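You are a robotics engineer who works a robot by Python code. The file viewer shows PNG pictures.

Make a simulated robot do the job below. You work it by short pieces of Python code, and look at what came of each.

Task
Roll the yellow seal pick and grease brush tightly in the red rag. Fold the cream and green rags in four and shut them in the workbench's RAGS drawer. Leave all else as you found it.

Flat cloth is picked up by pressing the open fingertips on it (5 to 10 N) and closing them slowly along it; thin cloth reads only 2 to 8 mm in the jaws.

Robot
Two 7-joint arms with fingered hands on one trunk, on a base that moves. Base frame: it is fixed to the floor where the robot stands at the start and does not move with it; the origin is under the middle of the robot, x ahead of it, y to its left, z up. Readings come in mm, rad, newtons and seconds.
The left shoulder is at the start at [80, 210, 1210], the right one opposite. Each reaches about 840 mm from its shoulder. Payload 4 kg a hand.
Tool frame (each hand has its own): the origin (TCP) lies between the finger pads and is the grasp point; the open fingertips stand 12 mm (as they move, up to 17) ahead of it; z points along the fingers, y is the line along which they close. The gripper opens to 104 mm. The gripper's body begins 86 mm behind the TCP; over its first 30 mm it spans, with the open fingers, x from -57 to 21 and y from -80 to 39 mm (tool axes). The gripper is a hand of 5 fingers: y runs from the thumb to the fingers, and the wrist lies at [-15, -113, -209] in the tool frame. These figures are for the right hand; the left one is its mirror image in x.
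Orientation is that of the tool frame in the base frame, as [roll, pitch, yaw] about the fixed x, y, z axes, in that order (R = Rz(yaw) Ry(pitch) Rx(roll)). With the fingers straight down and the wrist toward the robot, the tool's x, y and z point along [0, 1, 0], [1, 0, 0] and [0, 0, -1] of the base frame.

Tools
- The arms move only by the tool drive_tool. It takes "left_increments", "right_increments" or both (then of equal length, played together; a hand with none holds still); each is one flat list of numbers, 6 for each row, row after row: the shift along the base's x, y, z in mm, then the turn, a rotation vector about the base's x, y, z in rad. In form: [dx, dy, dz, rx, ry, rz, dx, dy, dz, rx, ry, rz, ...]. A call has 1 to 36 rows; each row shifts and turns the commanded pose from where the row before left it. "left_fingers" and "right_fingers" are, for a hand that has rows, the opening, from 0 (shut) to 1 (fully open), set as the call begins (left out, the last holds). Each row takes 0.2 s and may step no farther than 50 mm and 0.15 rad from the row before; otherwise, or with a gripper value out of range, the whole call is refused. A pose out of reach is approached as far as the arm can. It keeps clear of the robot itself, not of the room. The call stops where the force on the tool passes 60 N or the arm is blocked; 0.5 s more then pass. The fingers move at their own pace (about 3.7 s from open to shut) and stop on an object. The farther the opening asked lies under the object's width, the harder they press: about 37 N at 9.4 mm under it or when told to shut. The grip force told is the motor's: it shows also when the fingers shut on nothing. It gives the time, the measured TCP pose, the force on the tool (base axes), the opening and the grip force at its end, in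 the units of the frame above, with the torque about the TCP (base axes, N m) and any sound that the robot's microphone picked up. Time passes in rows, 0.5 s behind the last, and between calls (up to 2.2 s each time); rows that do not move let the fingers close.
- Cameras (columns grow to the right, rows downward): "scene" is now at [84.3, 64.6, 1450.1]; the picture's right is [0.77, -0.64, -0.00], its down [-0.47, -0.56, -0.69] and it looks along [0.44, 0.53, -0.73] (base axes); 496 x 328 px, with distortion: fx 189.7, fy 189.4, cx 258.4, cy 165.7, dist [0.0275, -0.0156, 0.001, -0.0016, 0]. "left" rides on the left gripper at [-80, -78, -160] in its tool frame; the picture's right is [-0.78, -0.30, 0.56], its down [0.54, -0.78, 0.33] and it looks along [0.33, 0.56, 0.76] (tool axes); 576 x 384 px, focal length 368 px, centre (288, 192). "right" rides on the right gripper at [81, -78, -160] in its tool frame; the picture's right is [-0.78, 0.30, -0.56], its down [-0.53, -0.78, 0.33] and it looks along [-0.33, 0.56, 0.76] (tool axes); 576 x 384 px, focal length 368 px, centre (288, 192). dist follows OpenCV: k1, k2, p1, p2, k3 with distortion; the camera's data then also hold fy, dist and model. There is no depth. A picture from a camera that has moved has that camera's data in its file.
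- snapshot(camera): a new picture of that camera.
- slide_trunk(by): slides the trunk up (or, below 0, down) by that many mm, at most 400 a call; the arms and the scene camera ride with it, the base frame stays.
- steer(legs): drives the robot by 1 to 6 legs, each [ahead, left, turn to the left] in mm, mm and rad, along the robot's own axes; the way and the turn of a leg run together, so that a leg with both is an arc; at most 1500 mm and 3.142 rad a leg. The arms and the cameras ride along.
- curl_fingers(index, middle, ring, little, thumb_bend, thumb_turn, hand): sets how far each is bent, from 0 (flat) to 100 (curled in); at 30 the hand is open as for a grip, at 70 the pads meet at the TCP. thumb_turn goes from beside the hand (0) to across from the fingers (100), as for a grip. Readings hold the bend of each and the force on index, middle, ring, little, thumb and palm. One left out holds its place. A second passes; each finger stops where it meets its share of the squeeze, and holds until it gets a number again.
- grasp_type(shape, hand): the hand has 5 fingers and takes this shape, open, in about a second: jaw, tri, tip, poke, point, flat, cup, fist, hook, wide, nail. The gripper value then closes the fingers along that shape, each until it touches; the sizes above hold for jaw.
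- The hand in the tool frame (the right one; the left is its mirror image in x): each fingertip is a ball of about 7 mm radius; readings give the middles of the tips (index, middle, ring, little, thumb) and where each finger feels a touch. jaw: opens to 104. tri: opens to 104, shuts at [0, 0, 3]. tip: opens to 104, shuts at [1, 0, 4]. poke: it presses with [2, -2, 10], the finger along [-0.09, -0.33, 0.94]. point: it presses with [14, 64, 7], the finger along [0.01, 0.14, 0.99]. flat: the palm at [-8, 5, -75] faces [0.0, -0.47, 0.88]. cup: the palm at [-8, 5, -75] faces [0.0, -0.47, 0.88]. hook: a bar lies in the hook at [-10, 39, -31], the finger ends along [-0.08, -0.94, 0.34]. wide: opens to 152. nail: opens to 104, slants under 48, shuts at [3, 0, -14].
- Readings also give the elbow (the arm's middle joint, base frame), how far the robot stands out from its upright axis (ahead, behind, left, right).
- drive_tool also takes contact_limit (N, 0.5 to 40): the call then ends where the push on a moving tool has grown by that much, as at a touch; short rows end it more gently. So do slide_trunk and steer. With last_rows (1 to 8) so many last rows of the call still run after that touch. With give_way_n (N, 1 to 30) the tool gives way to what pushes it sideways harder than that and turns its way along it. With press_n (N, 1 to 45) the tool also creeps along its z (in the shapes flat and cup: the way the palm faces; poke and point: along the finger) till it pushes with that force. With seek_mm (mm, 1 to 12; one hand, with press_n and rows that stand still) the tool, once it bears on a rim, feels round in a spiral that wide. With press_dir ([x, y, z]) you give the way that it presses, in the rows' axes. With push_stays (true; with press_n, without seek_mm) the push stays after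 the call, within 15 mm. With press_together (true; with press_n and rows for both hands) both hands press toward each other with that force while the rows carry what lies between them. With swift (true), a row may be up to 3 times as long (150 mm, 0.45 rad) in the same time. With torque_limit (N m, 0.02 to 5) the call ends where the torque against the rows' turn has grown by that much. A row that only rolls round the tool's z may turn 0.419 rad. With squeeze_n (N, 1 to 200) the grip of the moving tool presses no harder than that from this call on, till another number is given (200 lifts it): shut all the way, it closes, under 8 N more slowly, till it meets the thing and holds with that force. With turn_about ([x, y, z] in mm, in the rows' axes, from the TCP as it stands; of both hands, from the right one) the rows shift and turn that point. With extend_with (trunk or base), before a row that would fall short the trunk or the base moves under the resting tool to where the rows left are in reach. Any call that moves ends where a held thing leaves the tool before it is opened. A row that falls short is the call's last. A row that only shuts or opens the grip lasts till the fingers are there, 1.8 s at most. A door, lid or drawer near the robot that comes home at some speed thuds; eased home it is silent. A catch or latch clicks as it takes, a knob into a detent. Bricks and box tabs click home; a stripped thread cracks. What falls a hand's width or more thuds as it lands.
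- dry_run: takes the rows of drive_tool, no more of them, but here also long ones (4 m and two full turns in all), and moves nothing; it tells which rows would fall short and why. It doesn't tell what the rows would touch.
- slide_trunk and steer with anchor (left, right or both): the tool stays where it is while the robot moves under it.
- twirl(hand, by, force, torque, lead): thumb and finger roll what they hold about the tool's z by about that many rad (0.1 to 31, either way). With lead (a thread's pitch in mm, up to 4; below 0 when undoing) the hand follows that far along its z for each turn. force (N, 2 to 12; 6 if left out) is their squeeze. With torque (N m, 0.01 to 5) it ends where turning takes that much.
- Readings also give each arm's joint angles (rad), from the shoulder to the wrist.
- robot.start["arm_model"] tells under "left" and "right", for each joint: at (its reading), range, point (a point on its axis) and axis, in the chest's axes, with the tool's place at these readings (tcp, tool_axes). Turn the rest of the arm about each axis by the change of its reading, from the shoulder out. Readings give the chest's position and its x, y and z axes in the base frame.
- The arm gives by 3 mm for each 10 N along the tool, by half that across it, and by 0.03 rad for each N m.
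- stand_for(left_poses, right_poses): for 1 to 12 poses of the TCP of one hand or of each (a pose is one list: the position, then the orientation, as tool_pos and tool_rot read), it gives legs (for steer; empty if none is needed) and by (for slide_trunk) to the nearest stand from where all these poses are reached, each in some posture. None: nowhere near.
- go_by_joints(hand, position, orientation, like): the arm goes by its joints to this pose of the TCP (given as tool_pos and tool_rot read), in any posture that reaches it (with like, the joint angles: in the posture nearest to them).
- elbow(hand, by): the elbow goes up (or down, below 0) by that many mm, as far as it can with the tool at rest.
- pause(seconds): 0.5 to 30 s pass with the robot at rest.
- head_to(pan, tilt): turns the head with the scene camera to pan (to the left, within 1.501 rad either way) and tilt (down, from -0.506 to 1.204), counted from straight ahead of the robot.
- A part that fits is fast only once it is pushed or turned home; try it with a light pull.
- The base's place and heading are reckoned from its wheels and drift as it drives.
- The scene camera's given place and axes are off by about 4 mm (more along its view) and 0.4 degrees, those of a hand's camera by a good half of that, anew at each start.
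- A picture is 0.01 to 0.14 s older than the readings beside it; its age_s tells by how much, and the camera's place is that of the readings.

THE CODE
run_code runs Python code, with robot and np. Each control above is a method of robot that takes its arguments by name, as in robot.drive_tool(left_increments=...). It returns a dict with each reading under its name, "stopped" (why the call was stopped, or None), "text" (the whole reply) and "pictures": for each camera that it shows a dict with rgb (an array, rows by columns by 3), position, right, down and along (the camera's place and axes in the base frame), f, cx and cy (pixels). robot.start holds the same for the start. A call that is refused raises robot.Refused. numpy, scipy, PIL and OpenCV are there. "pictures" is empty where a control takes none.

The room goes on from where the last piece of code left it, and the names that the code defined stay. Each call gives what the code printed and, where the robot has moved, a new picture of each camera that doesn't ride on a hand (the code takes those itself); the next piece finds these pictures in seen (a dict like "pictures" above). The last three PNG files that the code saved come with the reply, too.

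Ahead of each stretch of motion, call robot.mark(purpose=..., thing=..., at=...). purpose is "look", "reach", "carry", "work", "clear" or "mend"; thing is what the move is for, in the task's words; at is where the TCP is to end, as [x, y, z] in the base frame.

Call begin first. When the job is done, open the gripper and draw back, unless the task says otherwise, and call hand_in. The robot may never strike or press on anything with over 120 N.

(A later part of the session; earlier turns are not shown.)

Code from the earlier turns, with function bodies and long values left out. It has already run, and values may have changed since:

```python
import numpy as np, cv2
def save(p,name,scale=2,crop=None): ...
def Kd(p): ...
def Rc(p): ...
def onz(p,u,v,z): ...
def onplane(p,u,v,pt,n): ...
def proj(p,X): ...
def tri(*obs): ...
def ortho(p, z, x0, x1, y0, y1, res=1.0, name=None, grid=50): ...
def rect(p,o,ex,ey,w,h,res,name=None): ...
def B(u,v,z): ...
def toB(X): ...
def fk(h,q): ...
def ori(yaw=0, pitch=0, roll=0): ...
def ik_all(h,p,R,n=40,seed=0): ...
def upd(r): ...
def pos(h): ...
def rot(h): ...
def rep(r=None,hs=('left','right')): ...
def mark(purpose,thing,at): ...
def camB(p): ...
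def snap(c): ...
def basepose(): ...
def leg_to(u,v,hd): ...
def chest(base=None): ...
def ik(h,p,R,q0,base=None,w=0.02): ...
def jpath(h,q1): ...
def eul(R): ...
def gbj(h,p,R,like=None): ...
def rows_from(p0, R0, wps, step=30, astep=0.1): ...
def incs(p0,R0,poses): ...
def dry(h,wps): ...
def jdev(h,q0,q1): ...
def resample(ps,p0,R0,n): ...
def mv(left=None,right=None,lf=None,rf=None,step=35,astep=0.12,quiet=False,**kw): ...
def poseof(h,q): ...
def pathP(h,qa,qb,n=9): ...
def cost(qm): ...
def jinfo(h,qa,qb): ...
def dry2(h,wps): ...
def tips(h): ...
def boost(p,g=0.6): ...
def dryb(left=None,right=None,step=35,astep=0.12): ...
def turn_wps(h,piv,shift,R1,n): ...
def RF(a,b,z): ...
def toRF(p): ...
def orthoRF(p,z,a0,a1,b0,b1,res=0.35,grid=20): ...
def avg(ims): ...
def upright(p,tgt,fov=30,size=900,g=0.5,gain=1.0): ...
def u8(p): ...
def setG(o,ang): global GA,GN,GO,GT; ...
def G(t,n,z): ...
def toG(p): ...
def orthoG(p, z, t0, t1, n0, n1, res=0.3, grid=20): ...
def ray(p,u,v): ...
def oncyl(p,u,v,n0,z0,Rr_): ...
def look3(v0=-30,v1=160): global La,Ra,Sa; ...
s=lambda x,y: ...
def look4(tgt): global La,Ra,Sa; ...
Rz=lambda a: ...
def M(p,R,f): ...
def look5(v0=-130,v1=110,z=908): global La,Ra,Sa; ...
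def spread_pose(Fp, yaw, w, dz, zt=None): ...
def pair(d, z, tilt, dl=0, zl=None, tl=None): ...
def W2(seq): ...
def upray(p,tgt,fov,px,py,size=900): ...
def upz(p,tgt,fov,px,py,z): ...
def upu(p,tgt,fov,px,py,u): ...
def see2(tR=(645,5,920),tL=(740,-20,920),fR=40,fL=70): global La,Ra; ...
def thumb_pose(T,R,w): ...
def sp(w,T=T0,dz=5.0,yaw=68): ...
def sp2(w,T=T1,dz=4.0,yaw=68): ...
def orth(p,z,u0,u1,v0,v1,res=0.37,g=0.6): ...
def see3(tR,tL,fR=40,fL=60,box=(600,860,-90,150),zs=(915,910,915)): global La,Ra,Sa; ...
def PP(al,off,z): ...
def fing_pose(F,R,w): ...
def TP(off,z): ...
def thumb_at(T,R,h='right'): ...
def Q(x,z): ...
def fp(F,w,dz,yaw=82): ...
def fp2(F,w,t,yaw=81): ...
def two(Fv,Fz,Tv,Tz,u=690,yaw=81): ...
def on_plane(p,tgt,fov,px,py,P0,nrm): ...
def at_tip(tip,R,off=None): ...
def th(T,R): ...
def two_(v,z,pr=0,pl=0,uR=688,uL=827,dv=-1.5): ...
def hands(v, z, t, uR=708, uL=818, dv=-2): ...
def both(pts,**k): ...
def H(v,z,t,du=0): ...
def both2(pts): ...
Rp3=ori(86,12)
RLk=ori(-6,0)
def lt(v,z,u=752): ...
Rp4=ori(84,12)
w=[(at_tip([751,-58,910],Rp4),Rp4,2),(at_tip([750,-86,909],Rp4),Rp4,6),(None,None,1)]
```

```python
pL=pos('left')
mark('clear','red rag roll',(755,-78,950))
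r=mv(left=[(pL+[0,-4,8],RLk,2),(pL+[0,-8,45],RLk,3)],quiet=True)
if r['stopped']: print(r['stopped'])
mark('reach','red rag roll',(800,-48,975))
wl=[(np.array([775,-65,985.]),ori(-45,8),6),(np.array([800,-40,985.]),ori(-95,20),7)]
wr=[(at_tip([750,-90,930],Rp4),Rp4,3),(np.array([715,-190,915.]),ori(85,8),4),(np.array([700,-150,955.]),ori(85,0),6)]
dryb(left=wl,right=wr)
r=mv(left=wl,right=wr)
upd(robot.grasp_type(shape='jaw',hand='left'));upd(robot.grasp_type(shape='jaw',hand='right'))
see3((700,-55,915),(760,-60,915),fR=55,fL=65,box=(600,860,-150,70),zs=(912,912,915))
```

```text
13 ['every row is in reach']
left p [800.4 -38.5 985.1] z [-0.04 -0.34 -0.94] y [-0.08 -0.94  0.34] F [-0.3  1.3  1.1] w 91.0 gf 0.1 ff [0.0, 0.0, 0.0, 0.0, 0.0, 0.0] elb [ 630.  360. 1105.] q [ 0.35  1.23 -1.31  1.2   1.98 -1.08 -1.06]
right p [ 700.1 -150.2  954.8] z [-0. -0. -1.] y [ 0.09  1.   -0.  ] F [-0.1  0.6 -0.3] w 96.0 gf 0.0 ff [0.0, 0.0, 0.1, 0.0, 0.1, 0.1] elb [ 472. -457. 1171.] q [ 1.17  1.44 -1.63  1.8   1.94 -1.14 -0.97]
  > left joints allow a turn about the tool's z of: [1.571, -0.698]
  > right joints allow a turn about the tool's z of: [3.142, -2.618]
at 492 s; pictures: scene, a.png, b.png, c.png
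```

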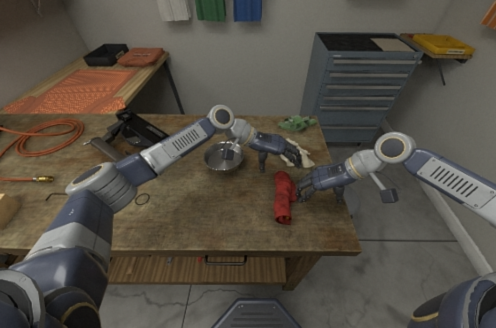

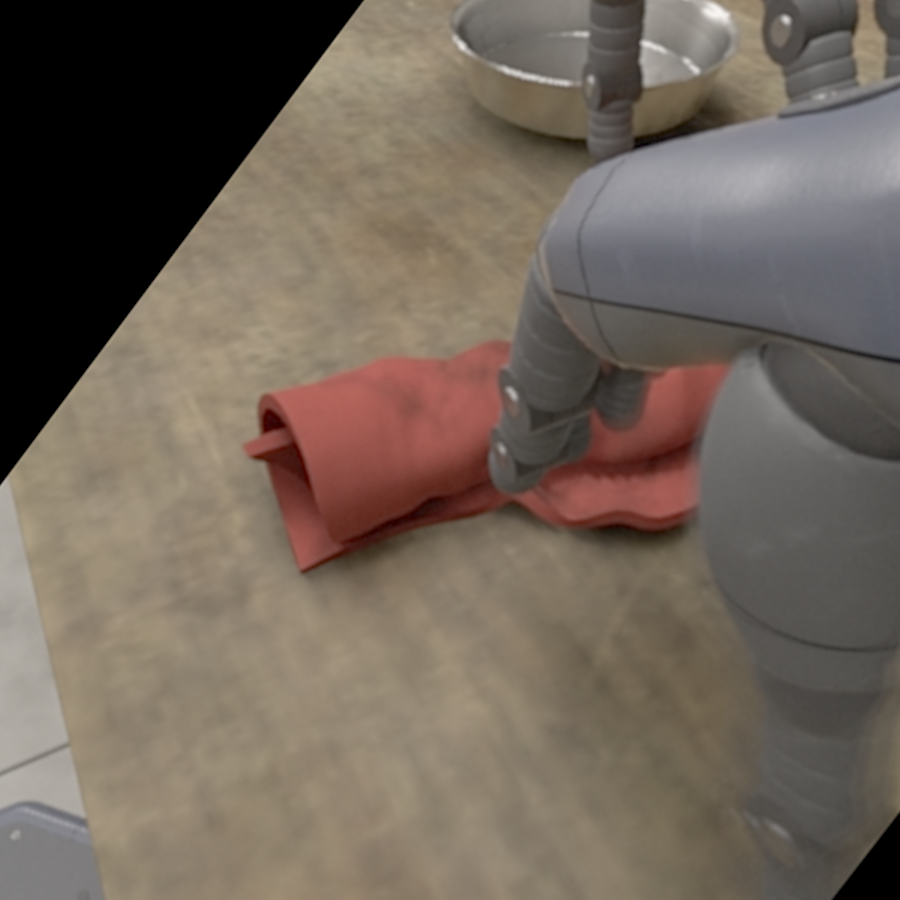

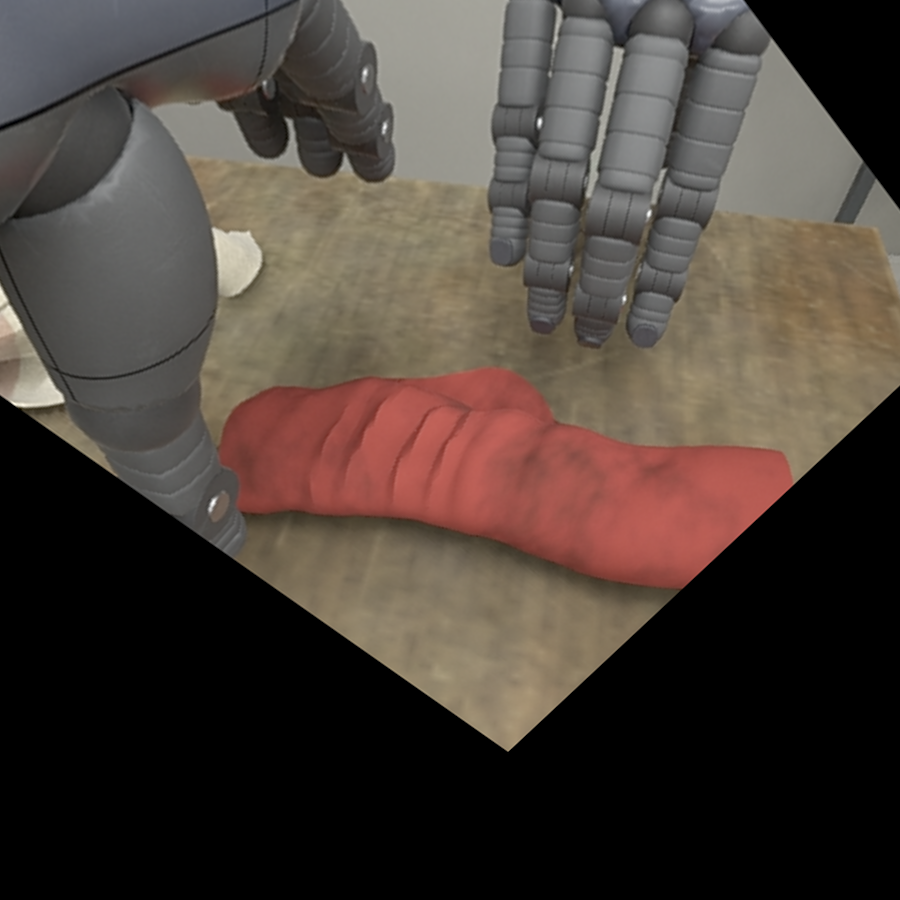

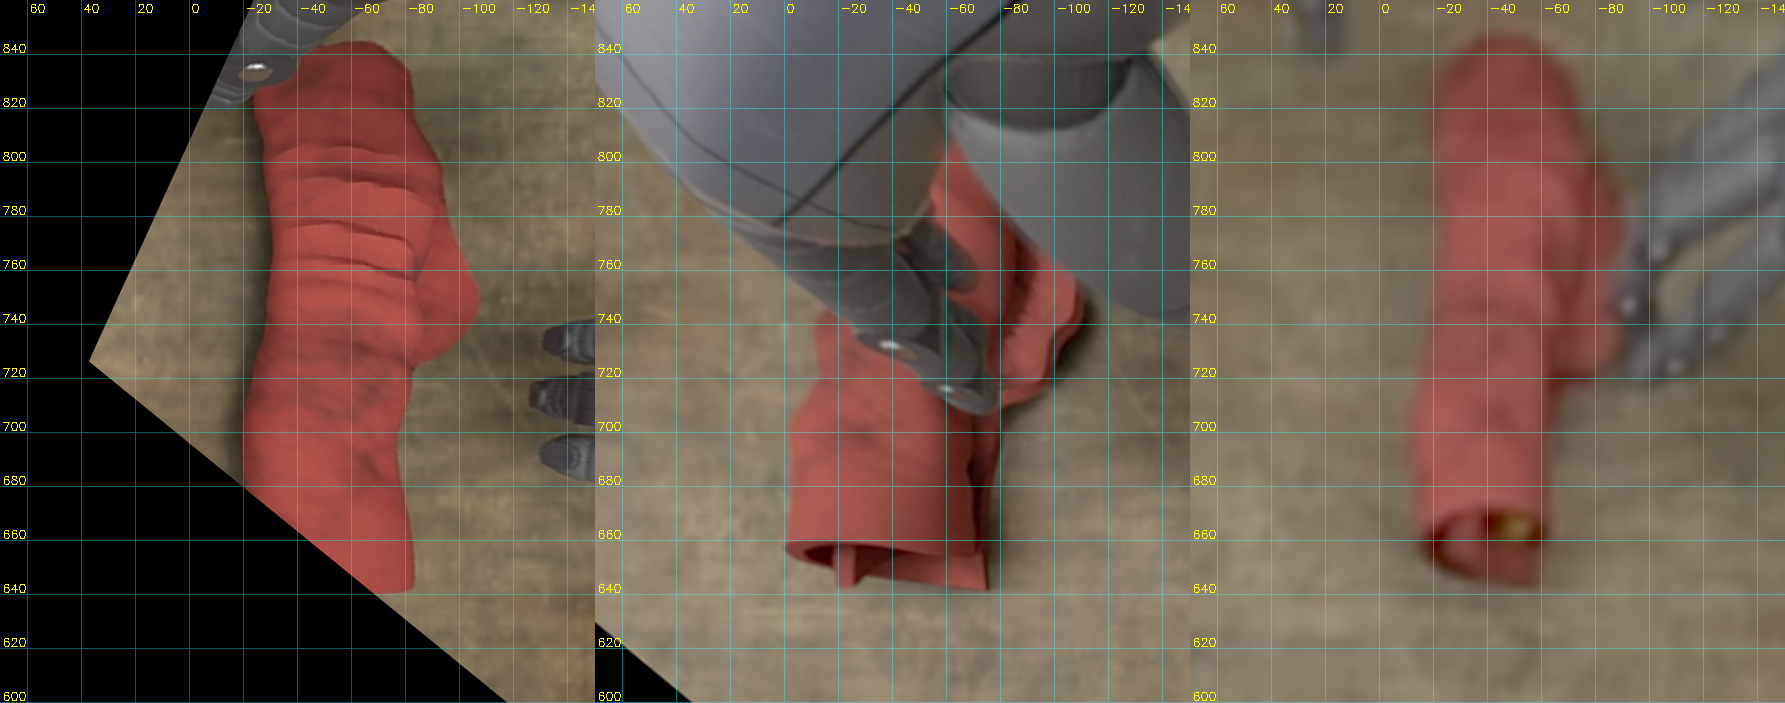

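```python
def RH(v,z,t,u=750): return np.array([u,v,z]),ori(88,-t)
wr=[RH(-70,965,12)+(5,),RH(-54,945,15)+(3,),RH(-53,923.5,15)+(3,)]
wl=[(np.array([795,100,1005.]),ori(-90,10),6),(None,None,5)]
dryb(left=wl,right=wr+[RH(-68,927,-45)+(8,)])
mark('reach','red rag roll',wr[-1][0])
r=mv(left=wl,right=wr,rf=0.60,lf=0.6)
print(tips('right'))
mark('work','red rag roll',RH(-68,927,-45)[0])
r=mv(right=[RH(-51,918.5,15)+(8,),(None,None,1)],rf=0.16,squeeze_n=4)
print(tips('right'))
see3((720,-55,915),(760,-55,915),fR=55,fL=60,box=(600,860,-150,70),zs=(912,912,915))
```

```text
19 ['every row is in reach']
left p [ 795.4  100.4 1005.1] z [-0.   -0.18 -0.98] y [-0.   -0.98  0.18] F [0.9 0.9 0.5] w 61.6 gf 0.0 ff [0.0, 0.0, 0.0, 0.0, 0.0, 0.0] elb [ 584.  444. 1139.] q [ 0.69  1.33 -1.36  1.4   1.96 -1.23 -0.98]
right p [750.3 -52.4 923.6] z [-0.01 -0.26 -0.97] y [ 0.03  0.97 -0.26] F [0.4 0.9 4. ] w 62.0 gf 0.0 ff [0.0, 0.1, 0.1, 0.1, 0.0, 0.0] elb [ 608. -363. 1205.] q [ 0.61  1.52 -1.74  1.57  1.75 -1.09 -0.64]
  > left joints allow a turn about the tool's z of: [2.094, -3.665]
  > right joints allow a turn about the tool's z of: [2.967, -1.745]
[[745.578 -16.256 910.231]
 [762.946 -17.547 909.526]
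 [779.303 -15.868 913.209]
 [794.155 -10.825 925.008]
 [748.356 -91.271 930.601]]
right p [750.  -51.  920.5] z [-0.01 -0.26 -0.97] y [ 0.03  0.96 -0.26] F [0.9 1.2 8. ] w 18.2 gf 3.5 ff [0.1, 0.0, 0.0, 0.0, 0.0, 0.1] elb [ 609. -362. 1203.] q [ 0.61  1.52 -1.74  1.57  1.74 -1.08 -0.64]
  > right joints allow a turn about the tool's z of: [2.967, -1.571]
[[744.093 -38.657 912.857]
 [761.573 -39.493 913.812]
 [778.395 -41.774 918.164]
 [793.566 -38.72  929.787]
 [750.366 -66.763 922.373]]
at 499 s; pictures: scene, a.png, b.png, c.png
```

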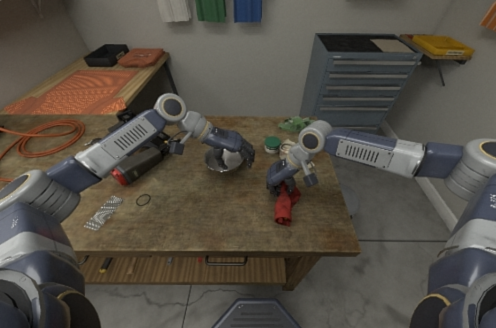

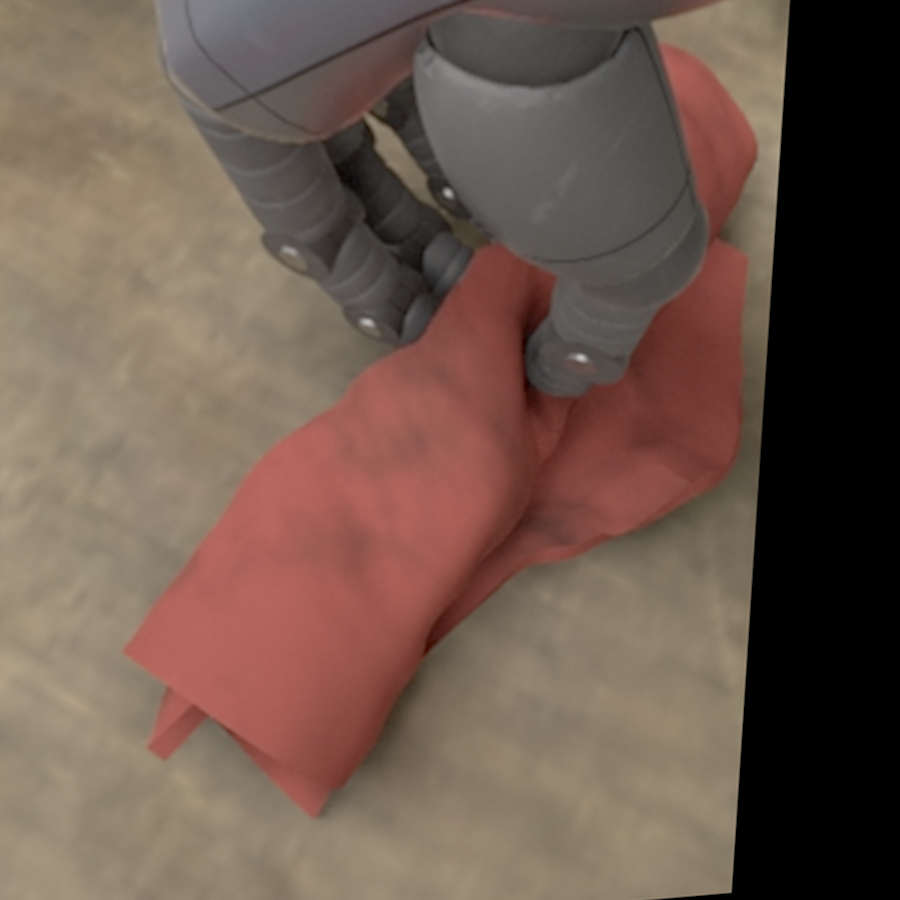

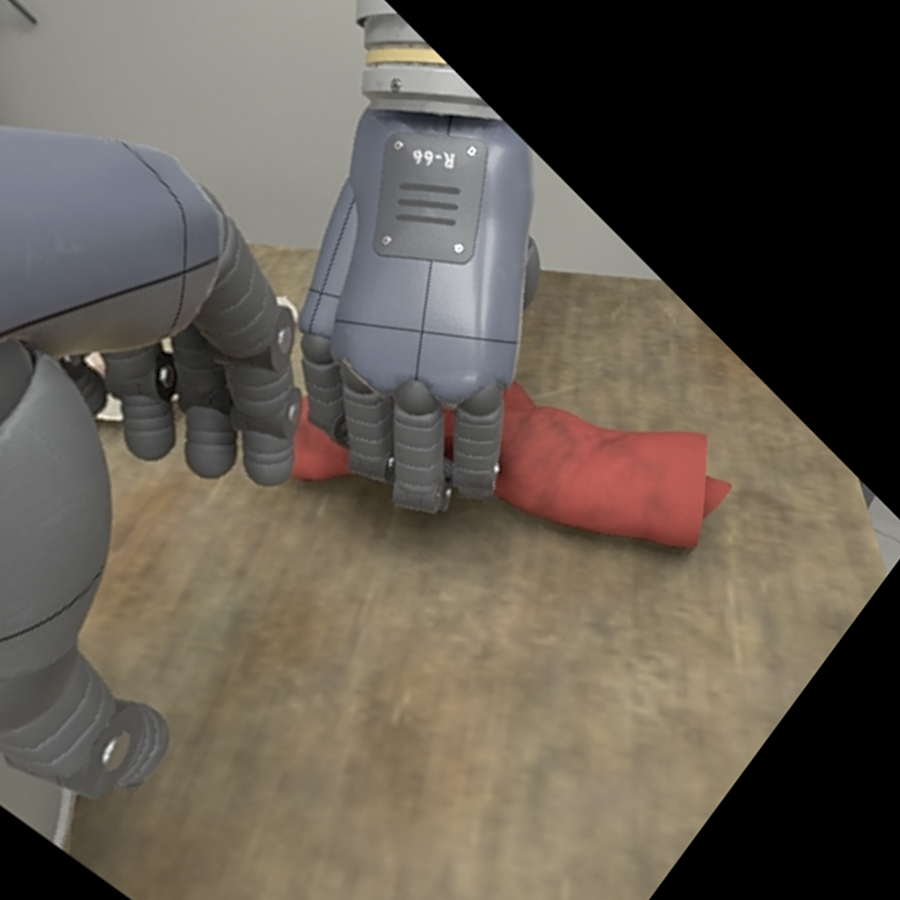

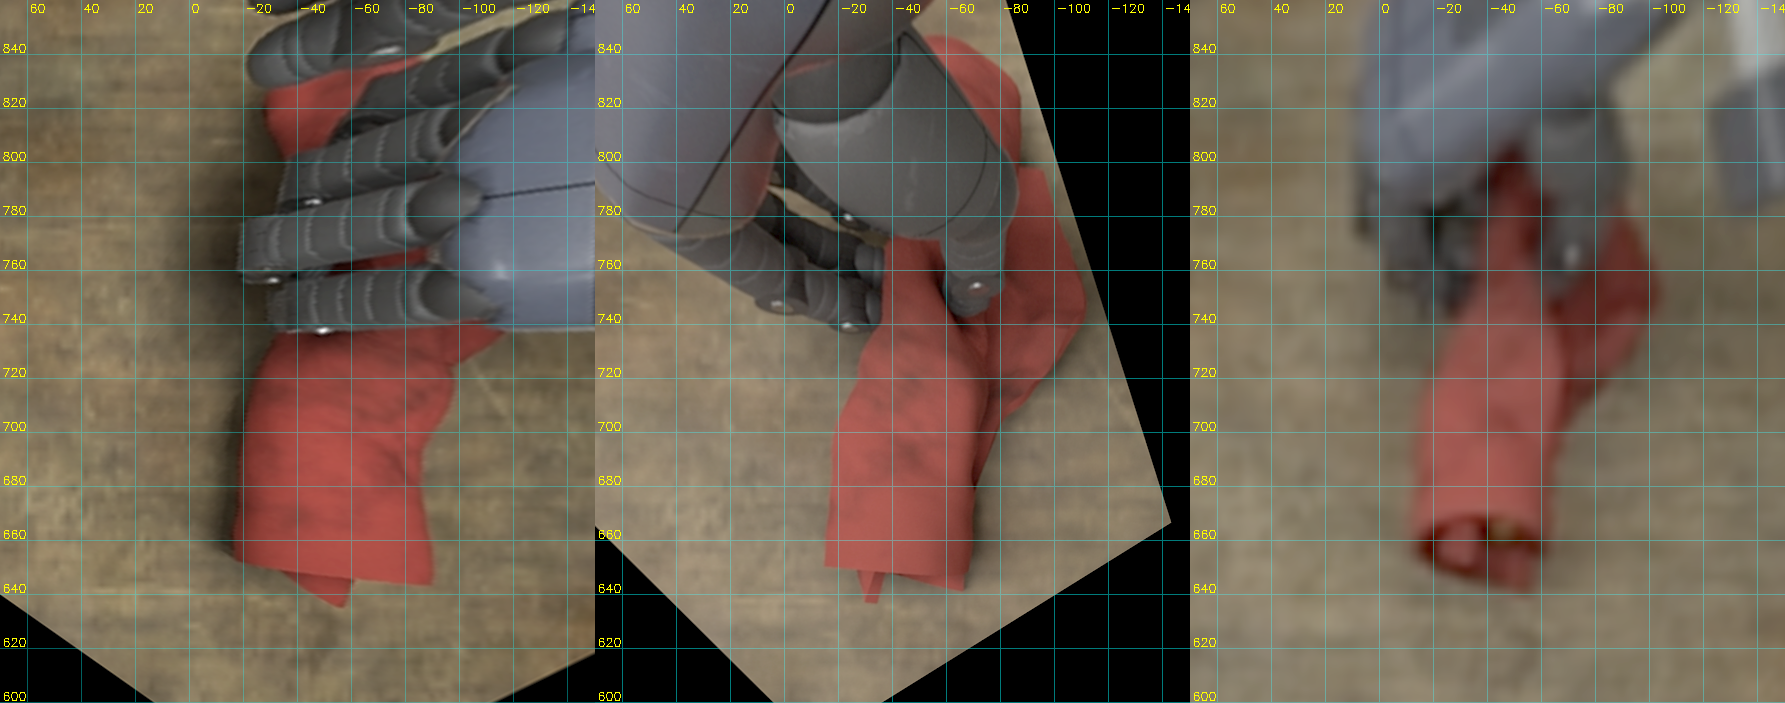

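```python
w=[RH(-53,923.5,8)+(2,),RH(-62,926,-18)+(5,),RH(-73,928,-48)+(6,),(None,None,1)]
dry('right',w)
r=mv(right=w,contact_limit=10)
print(tips('right'))
see3((720,-70,915),(750,-65,915),fR=55,fL=50,box=(600,860,-160,60),zs=(912,912,915))
```

```text
14 every row is in reach
right fingertips at the last pose, as now bent (base frame): [[711.0, 228.0, 934.0], [727.0, 233.0, 934.0], [745.0, 234.0, 933.0], [762.0, 232.0, 942.0], [724.0, 210.0, 914.0]]
right p [749.5 -74.3 927.1] z [ 0.02  0.74 -0.67] y [0.03 0.67 0.74] F [ 0.5 -0.9  1.8] w 16.0 gf 1.6 ff [0.1, 0.1, 0.0, 0.1, 0.1, 0.0] elb [ 463. -376. 1011.] q [ 1.06  0.83 -1.45  1.25  2.34 -1.34 -1.68]
  > right joints allow a turn about the tool's z of: [1.571, -1.745]
[[743.973 -62.847 935.719]
 [760.884 -62.592 934.581]
 [777.895 -68.505 934.825]
 [792.747 -77.731 943.123]
 [749.207 -81.541 916.816]]
at 502 s; pictures: scene, a.png, b.png, c.png
```

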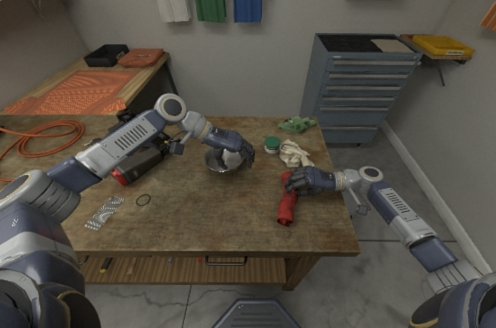

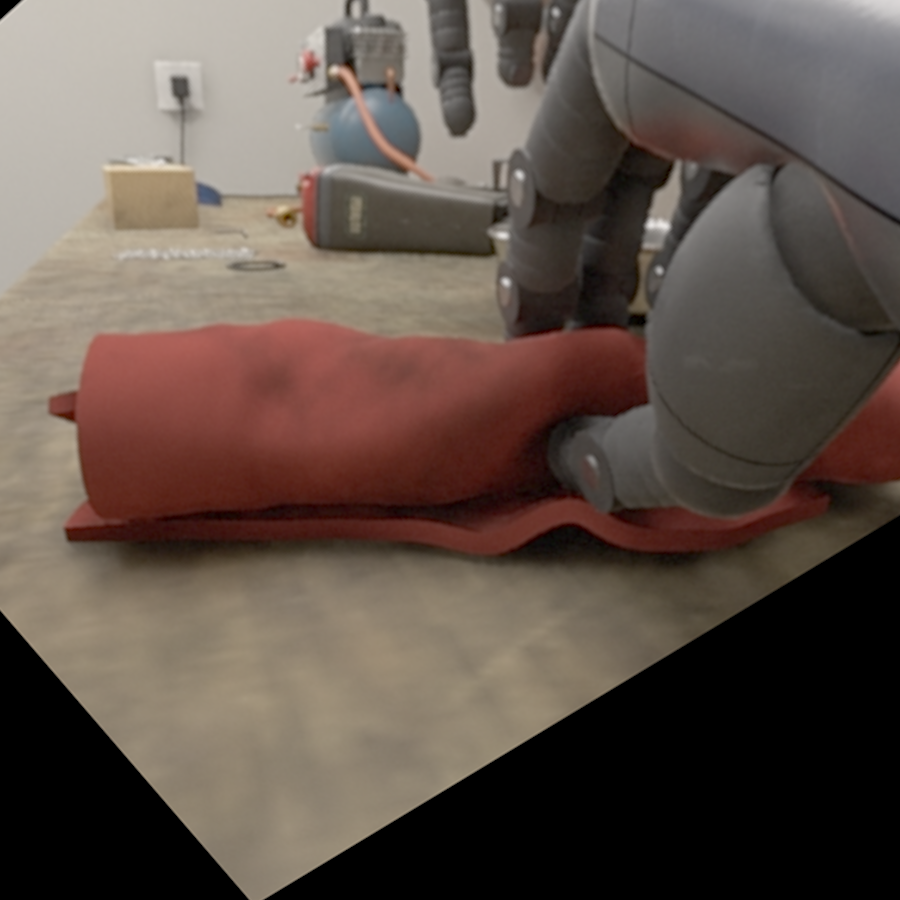

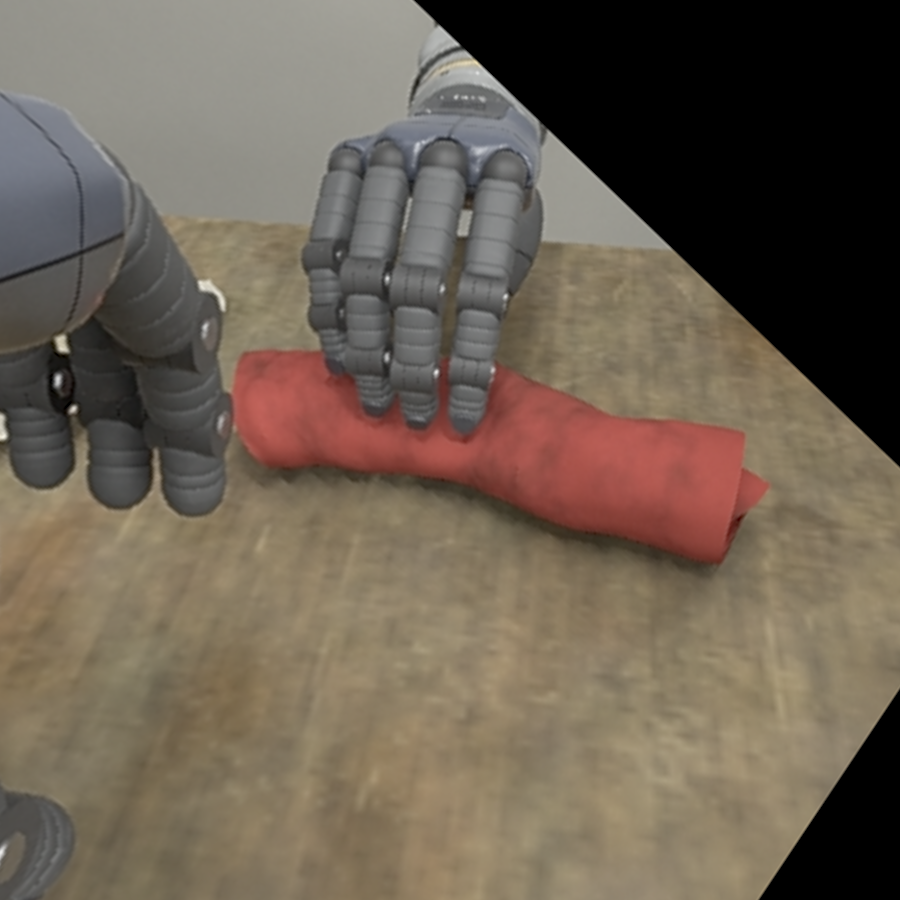

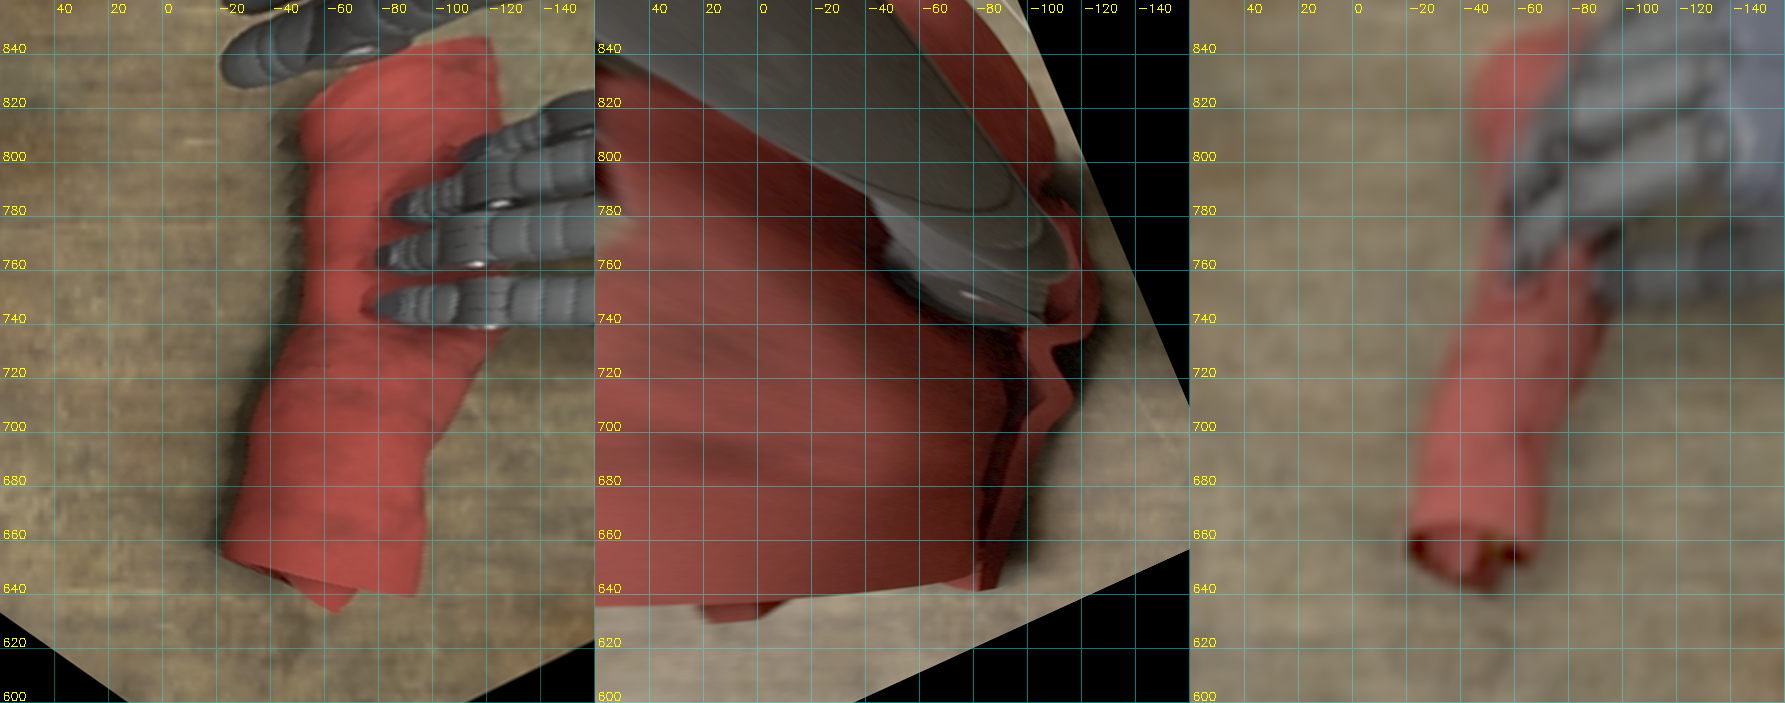

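```python
w=[RH(-70,939,-48)+(5,),RH(-100,941,-45)+(4,),RH(-105,985,-20)+(4,)]
dry('right',w)
mark('clear','red rag roll',w[-1][0])
r=mv(right=w,rf=0.46)
see3((720,-70,915),(750,-65,915),fR=60,fL=50,box=(600,860,-160,60),zs=(915,912,915))
```

```text
13 every row is in reach
right fingertips at the last pose, as now bent (base frame): [[723.0, 200.0, 986.0], [739.0, 207.0, 985.0], [756.0, 209.0, 988.0], [772.0, 211.0, 999.0], [737.0, 180.0, 978.0]]
right p [ 750.8 -104.5  984.5] z [ 0.01  0.34 -0.94] y [0.03 0.94 0.34] F [ 0.1 -0.5 -1. ] w 48.2 gf 0.0 ff [0.1, 0.1, 0.0, 0.0, 0.1, 0.0] elb [ 497. -431. 1116.] q [ 1.05  1.24 -1.48  1.54  2.14 -1.21 -1.23]
  > right joints allow a turn about the tool's z of: [0.873, -2.269]
at 506 s; pictures: scene, a.png, b.png, c.png
```

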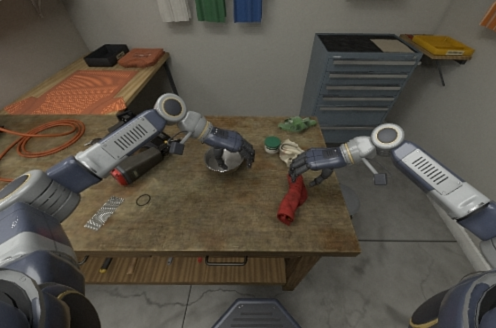

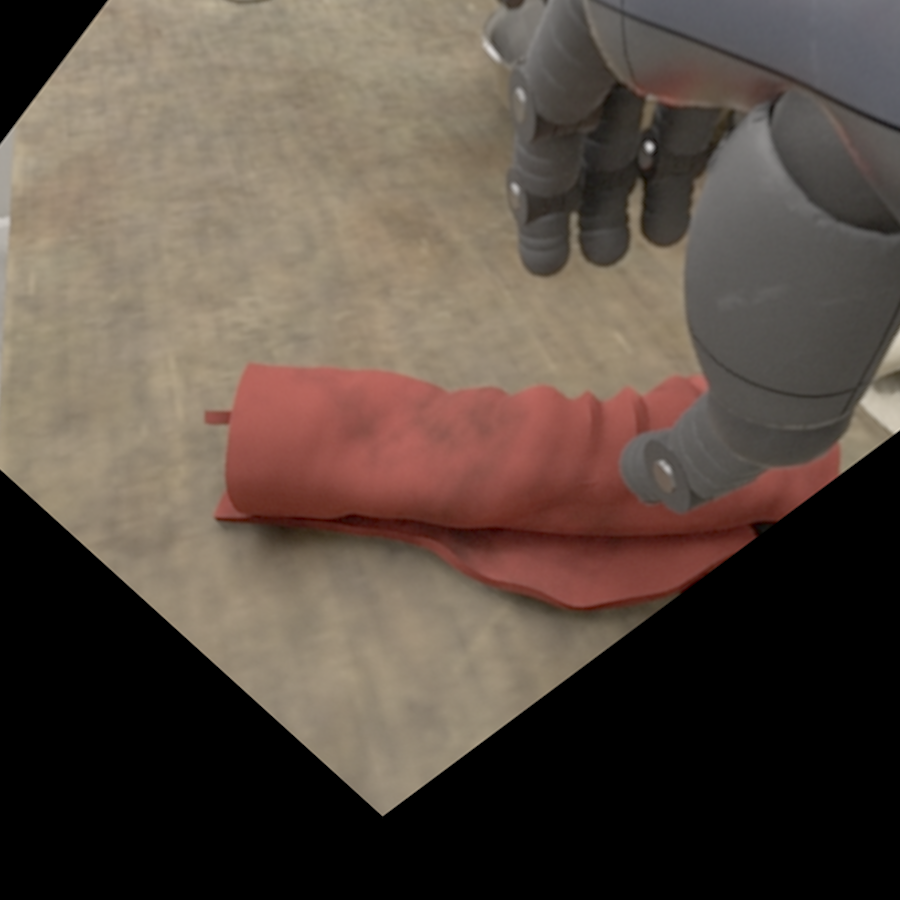

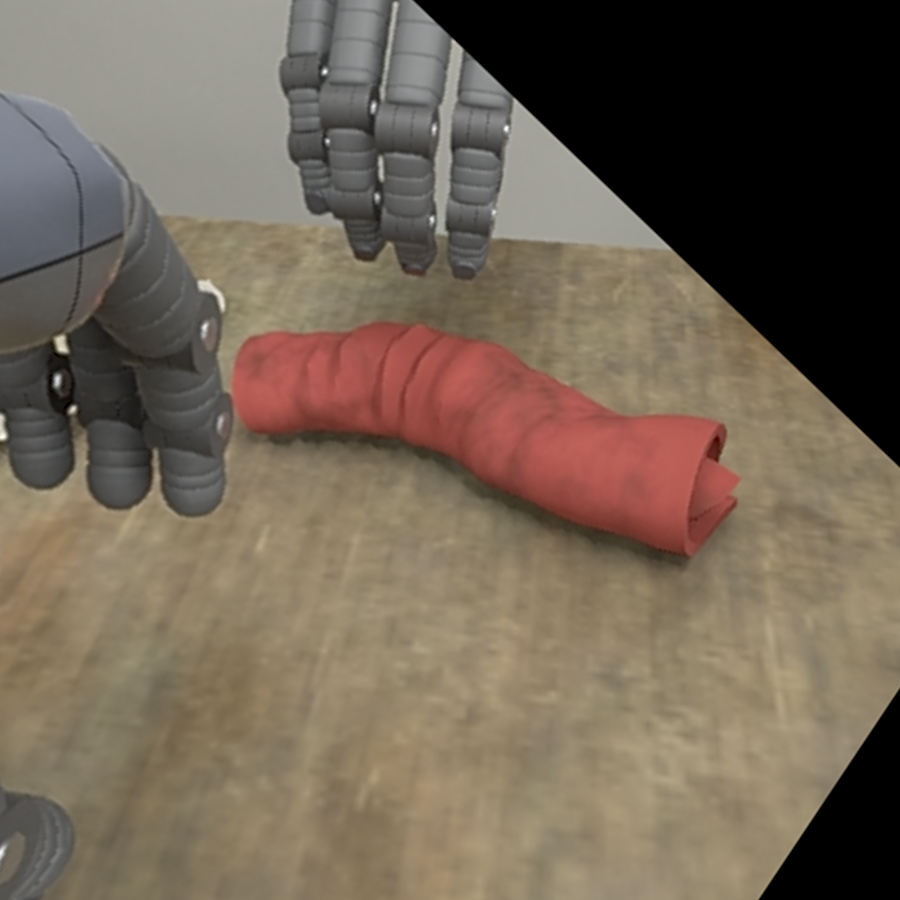

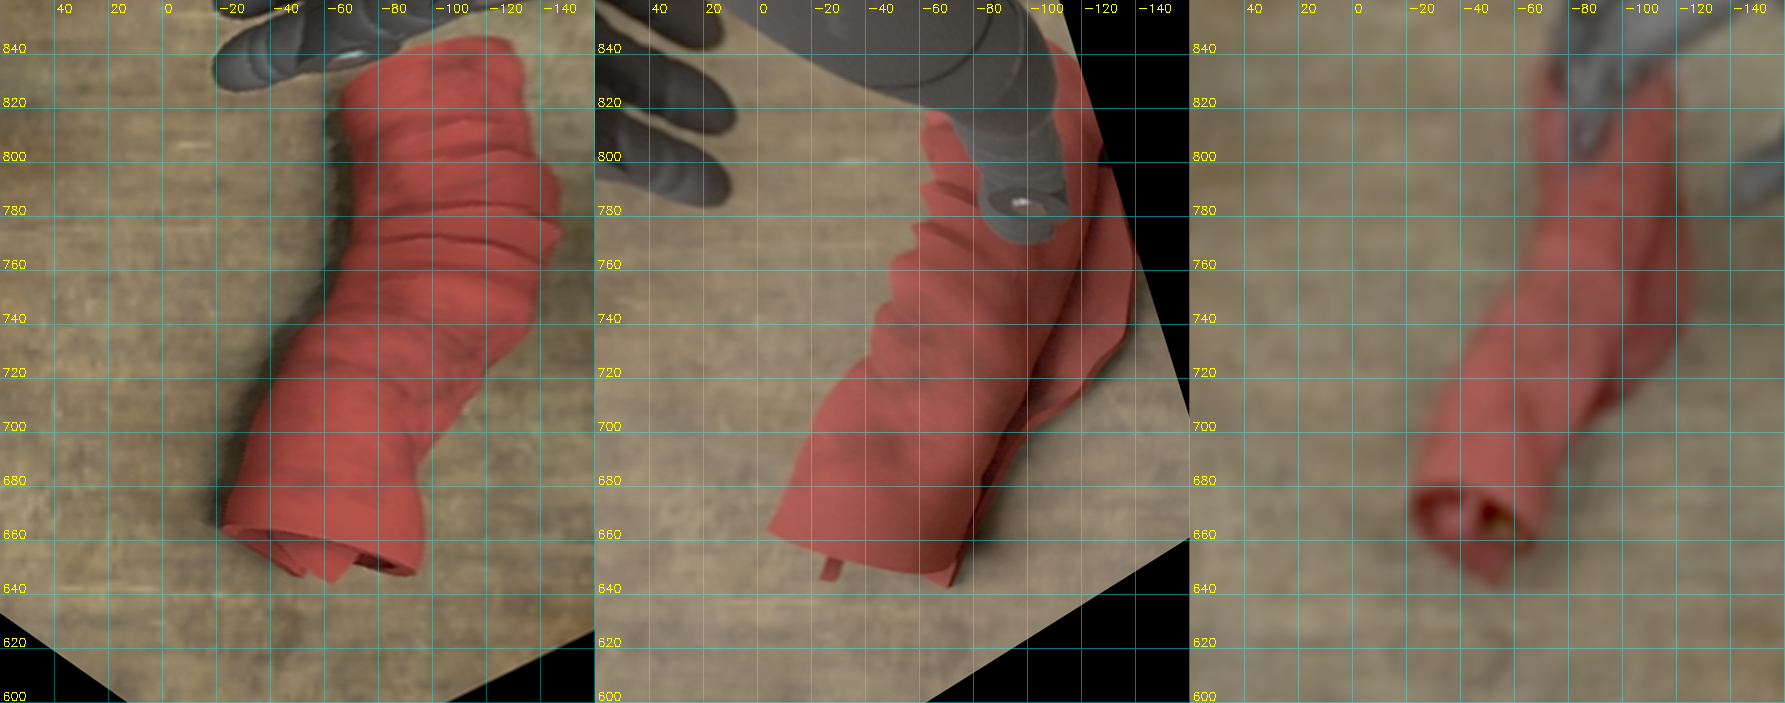

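```python
RLk=ori(-19.5,0); nn=np.array([-0.334,-0.943,0])
def ls(s,z): return np.array([750,-39.5,z+1.5])+s*nn
Rp5=ori(76,12)
wl=[(np.array([770,20,985.]),ori(-55,5),5),(ls(-12,950),RLk,5),(ls(-8,911.5),RLk,4)]
wr=[(np.array([722,-225,935.]),Rp5,6),(None,None,8)]
dryb(left=wl,right=wr)
mark('reach','red rag roll',wl[-1][0])
r=mv(left=wl,right=wr,lf=0.98)
upd(robot.grasp_type(shape='flat',hand='right'))
r=mv(right=[(at_tip([748,-128,925],Rp5),Rp5,3),(at_tip([748,-127,908.5],Rp5),Rp5,3),(None,None,1)],contact_limit=8)
print(tips('left'),tips('right')[:3])
see3((720,-90,915),(750,-75,915),fR=50,fL=60,box=(600,860,-170,50),zs=(912,905,915))
```

```text
14 ['every row is in reach']
left p [752.7 -32.5 913.2] z [ 0.    0.01 -1.  ] y [ 0.94 -0.34  0.  ] F [ 0.3 -0.2  0.8] w 98.4 gf 0.0 ff [0.2, 0.0, 0.0, 0.1, 0.0, 0.0] elb [ 661.  318. 1157.] q [ 0.18  1.39 -1.72  1.7   0.73 -1.26  1.34]
right p [ 721.5 -226.6  934.8] z [ 0.05  0.21 -0.98] y [0.24 0.95 0.21] F [1.  0.8 0.6] w 48.2 gf 0.1 ff [0.1, 0.0, 0.0, 0.1, 0.1, 0.1] elb [ 406. -458. 1110.] q [ 1.39  1.24 -1.58  1.59  2.05 -1.24 -1.27]
  > left joints allow a turn about the tool's z of: [3.491, -2.269]
  > right joints allow a turn about the tool's z of: [0.873, -2.269]
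right p [ 713.  -220.8  867.8] z [ 0.05  0.2  -0.98] y [0.24 0.95 0.21] F [ 0.6 -1.3  3.7] w 0.0 gf 0.1 ff [0.0, 0.0, 0.0, 0.0, 0.0, 0.0] elb [ 397. -445. 1077.] q [ 1.41  1.11 -1.69  1.54  1.95 -1.17 -1.37]
  > right joints allow a turn about the tool's z of: [2.618, -2.269]
[[805.045 -58.214 909.049]
 [811.221 -41.835 908.906]
 [817.332 -25.36  912.264]
 [818.997 -11.59  931.592]
 [697.489 -12.118 911.2  ]] [[ 724.181 -133.451  907.78 ]
 [ 748.192 -125.308  909.435]
 [ 767.464 -140.545  911.13 ]]
at 513 s; pictures: scene, a.png, b.png, c.png
```

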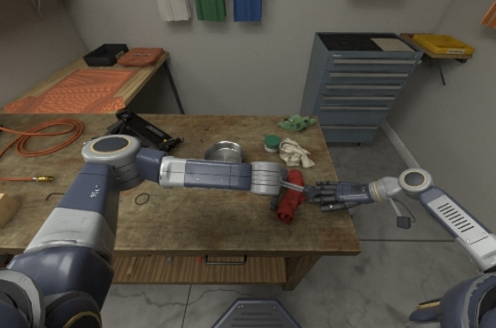

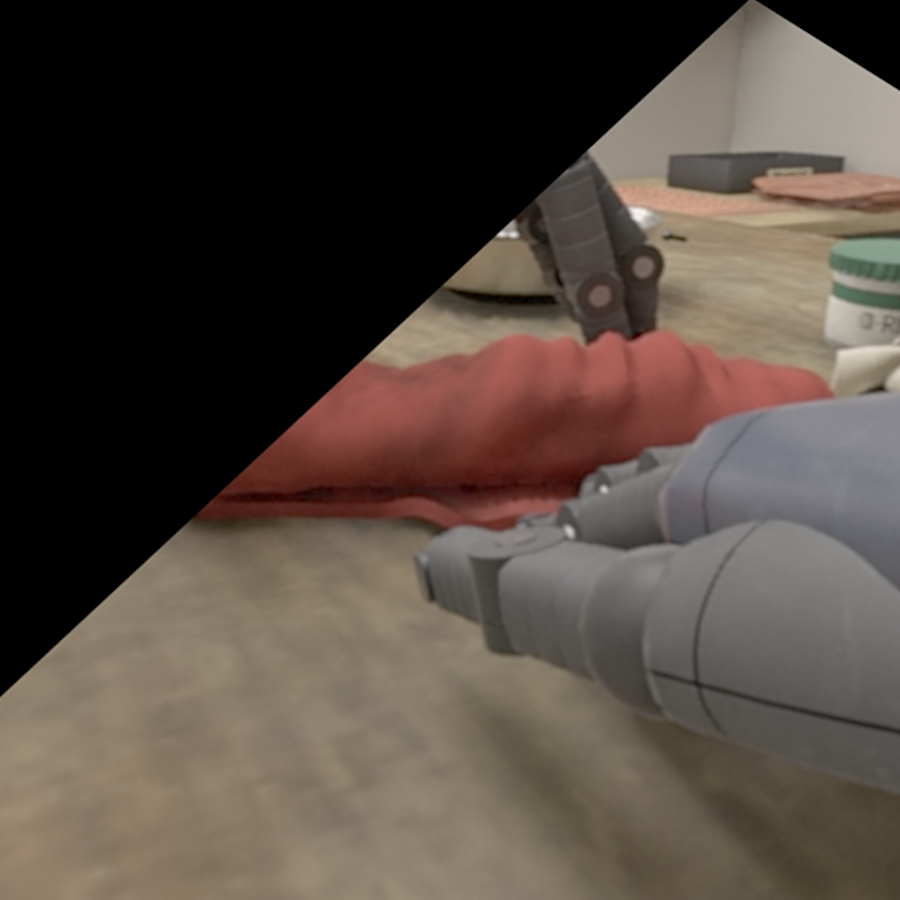

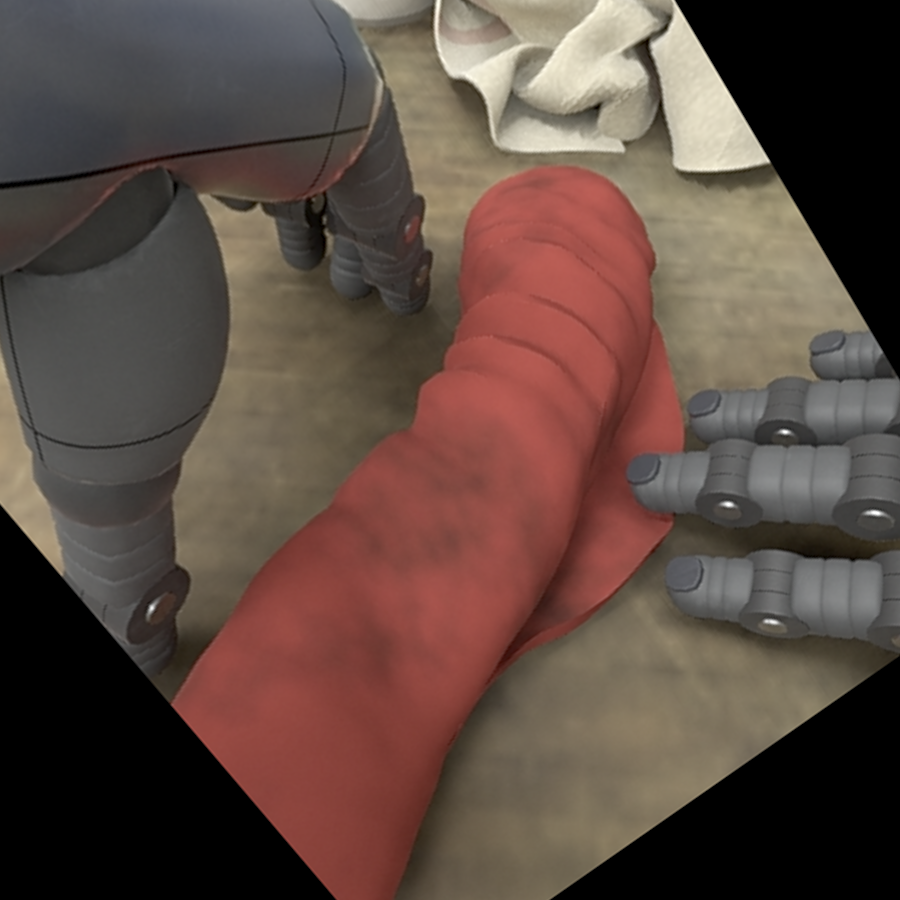

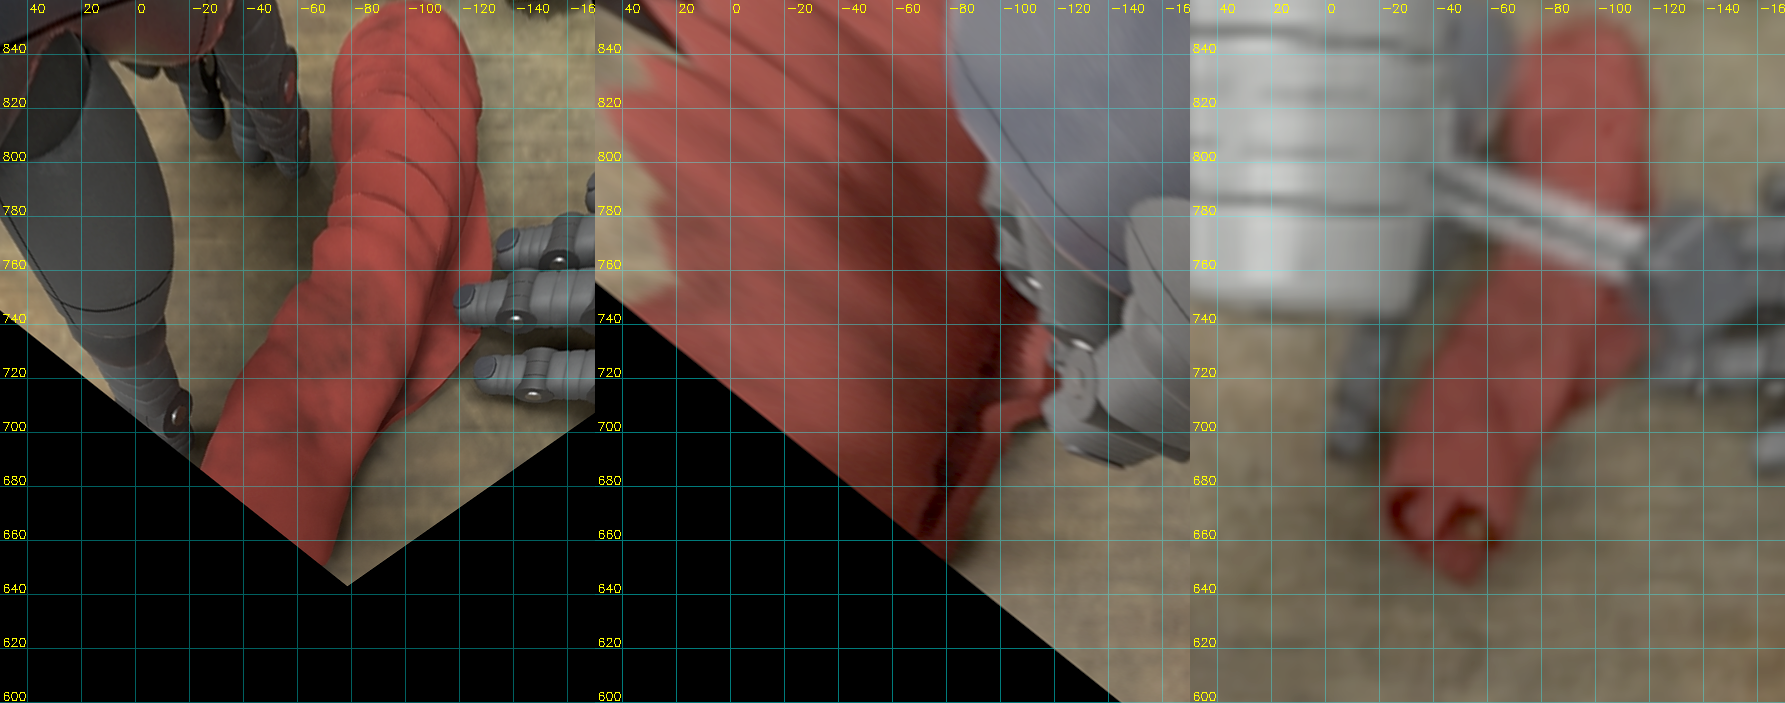

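```python
w=[(ls(7,911.5),RLk,3),(ls(13,916),RLk,2),(ls(20,922),RLk,2),(ls(27,927.5),RLk,2),(None,None,1)]
mark('work','red rag roll',w[3][0])
r=mv(left=w)
print(tips('left')[[0,4]],tips('right')[:3])
see3((720,-100,915),(750,-90,915),fR=50,fL=60,box=(600,860,-180,40),zs=(912,905,915))
```

```text
left p [741.1 -64.6 928.9] z [ 0. -0. -1.] y [ 0.94 -0.33  0.  ] F [ 0.1 -0.3  0.2] w 98.4 gf 0.0 ff [0.0, 0.0, 0.1, 0.0, 0.1, 0.0] elb [ 667.  286. 1163.] q [ 0.07  1.41 -1.68  1.67  0.76 -1.32  1.39]
  > left joints allow a turn about the tool's z of: [2.967, -2.443]
[[793.711 -89.853 925.224]
 [685.792 -44.599 927.076]] [[ 724.053 -133.038  906.775]
 [ 748.279 -126.105  910.338]
 [ 767.738 -139.36   911.43 ]]
at 516 s; pictures: scene, a.png, b.png, c.png
```

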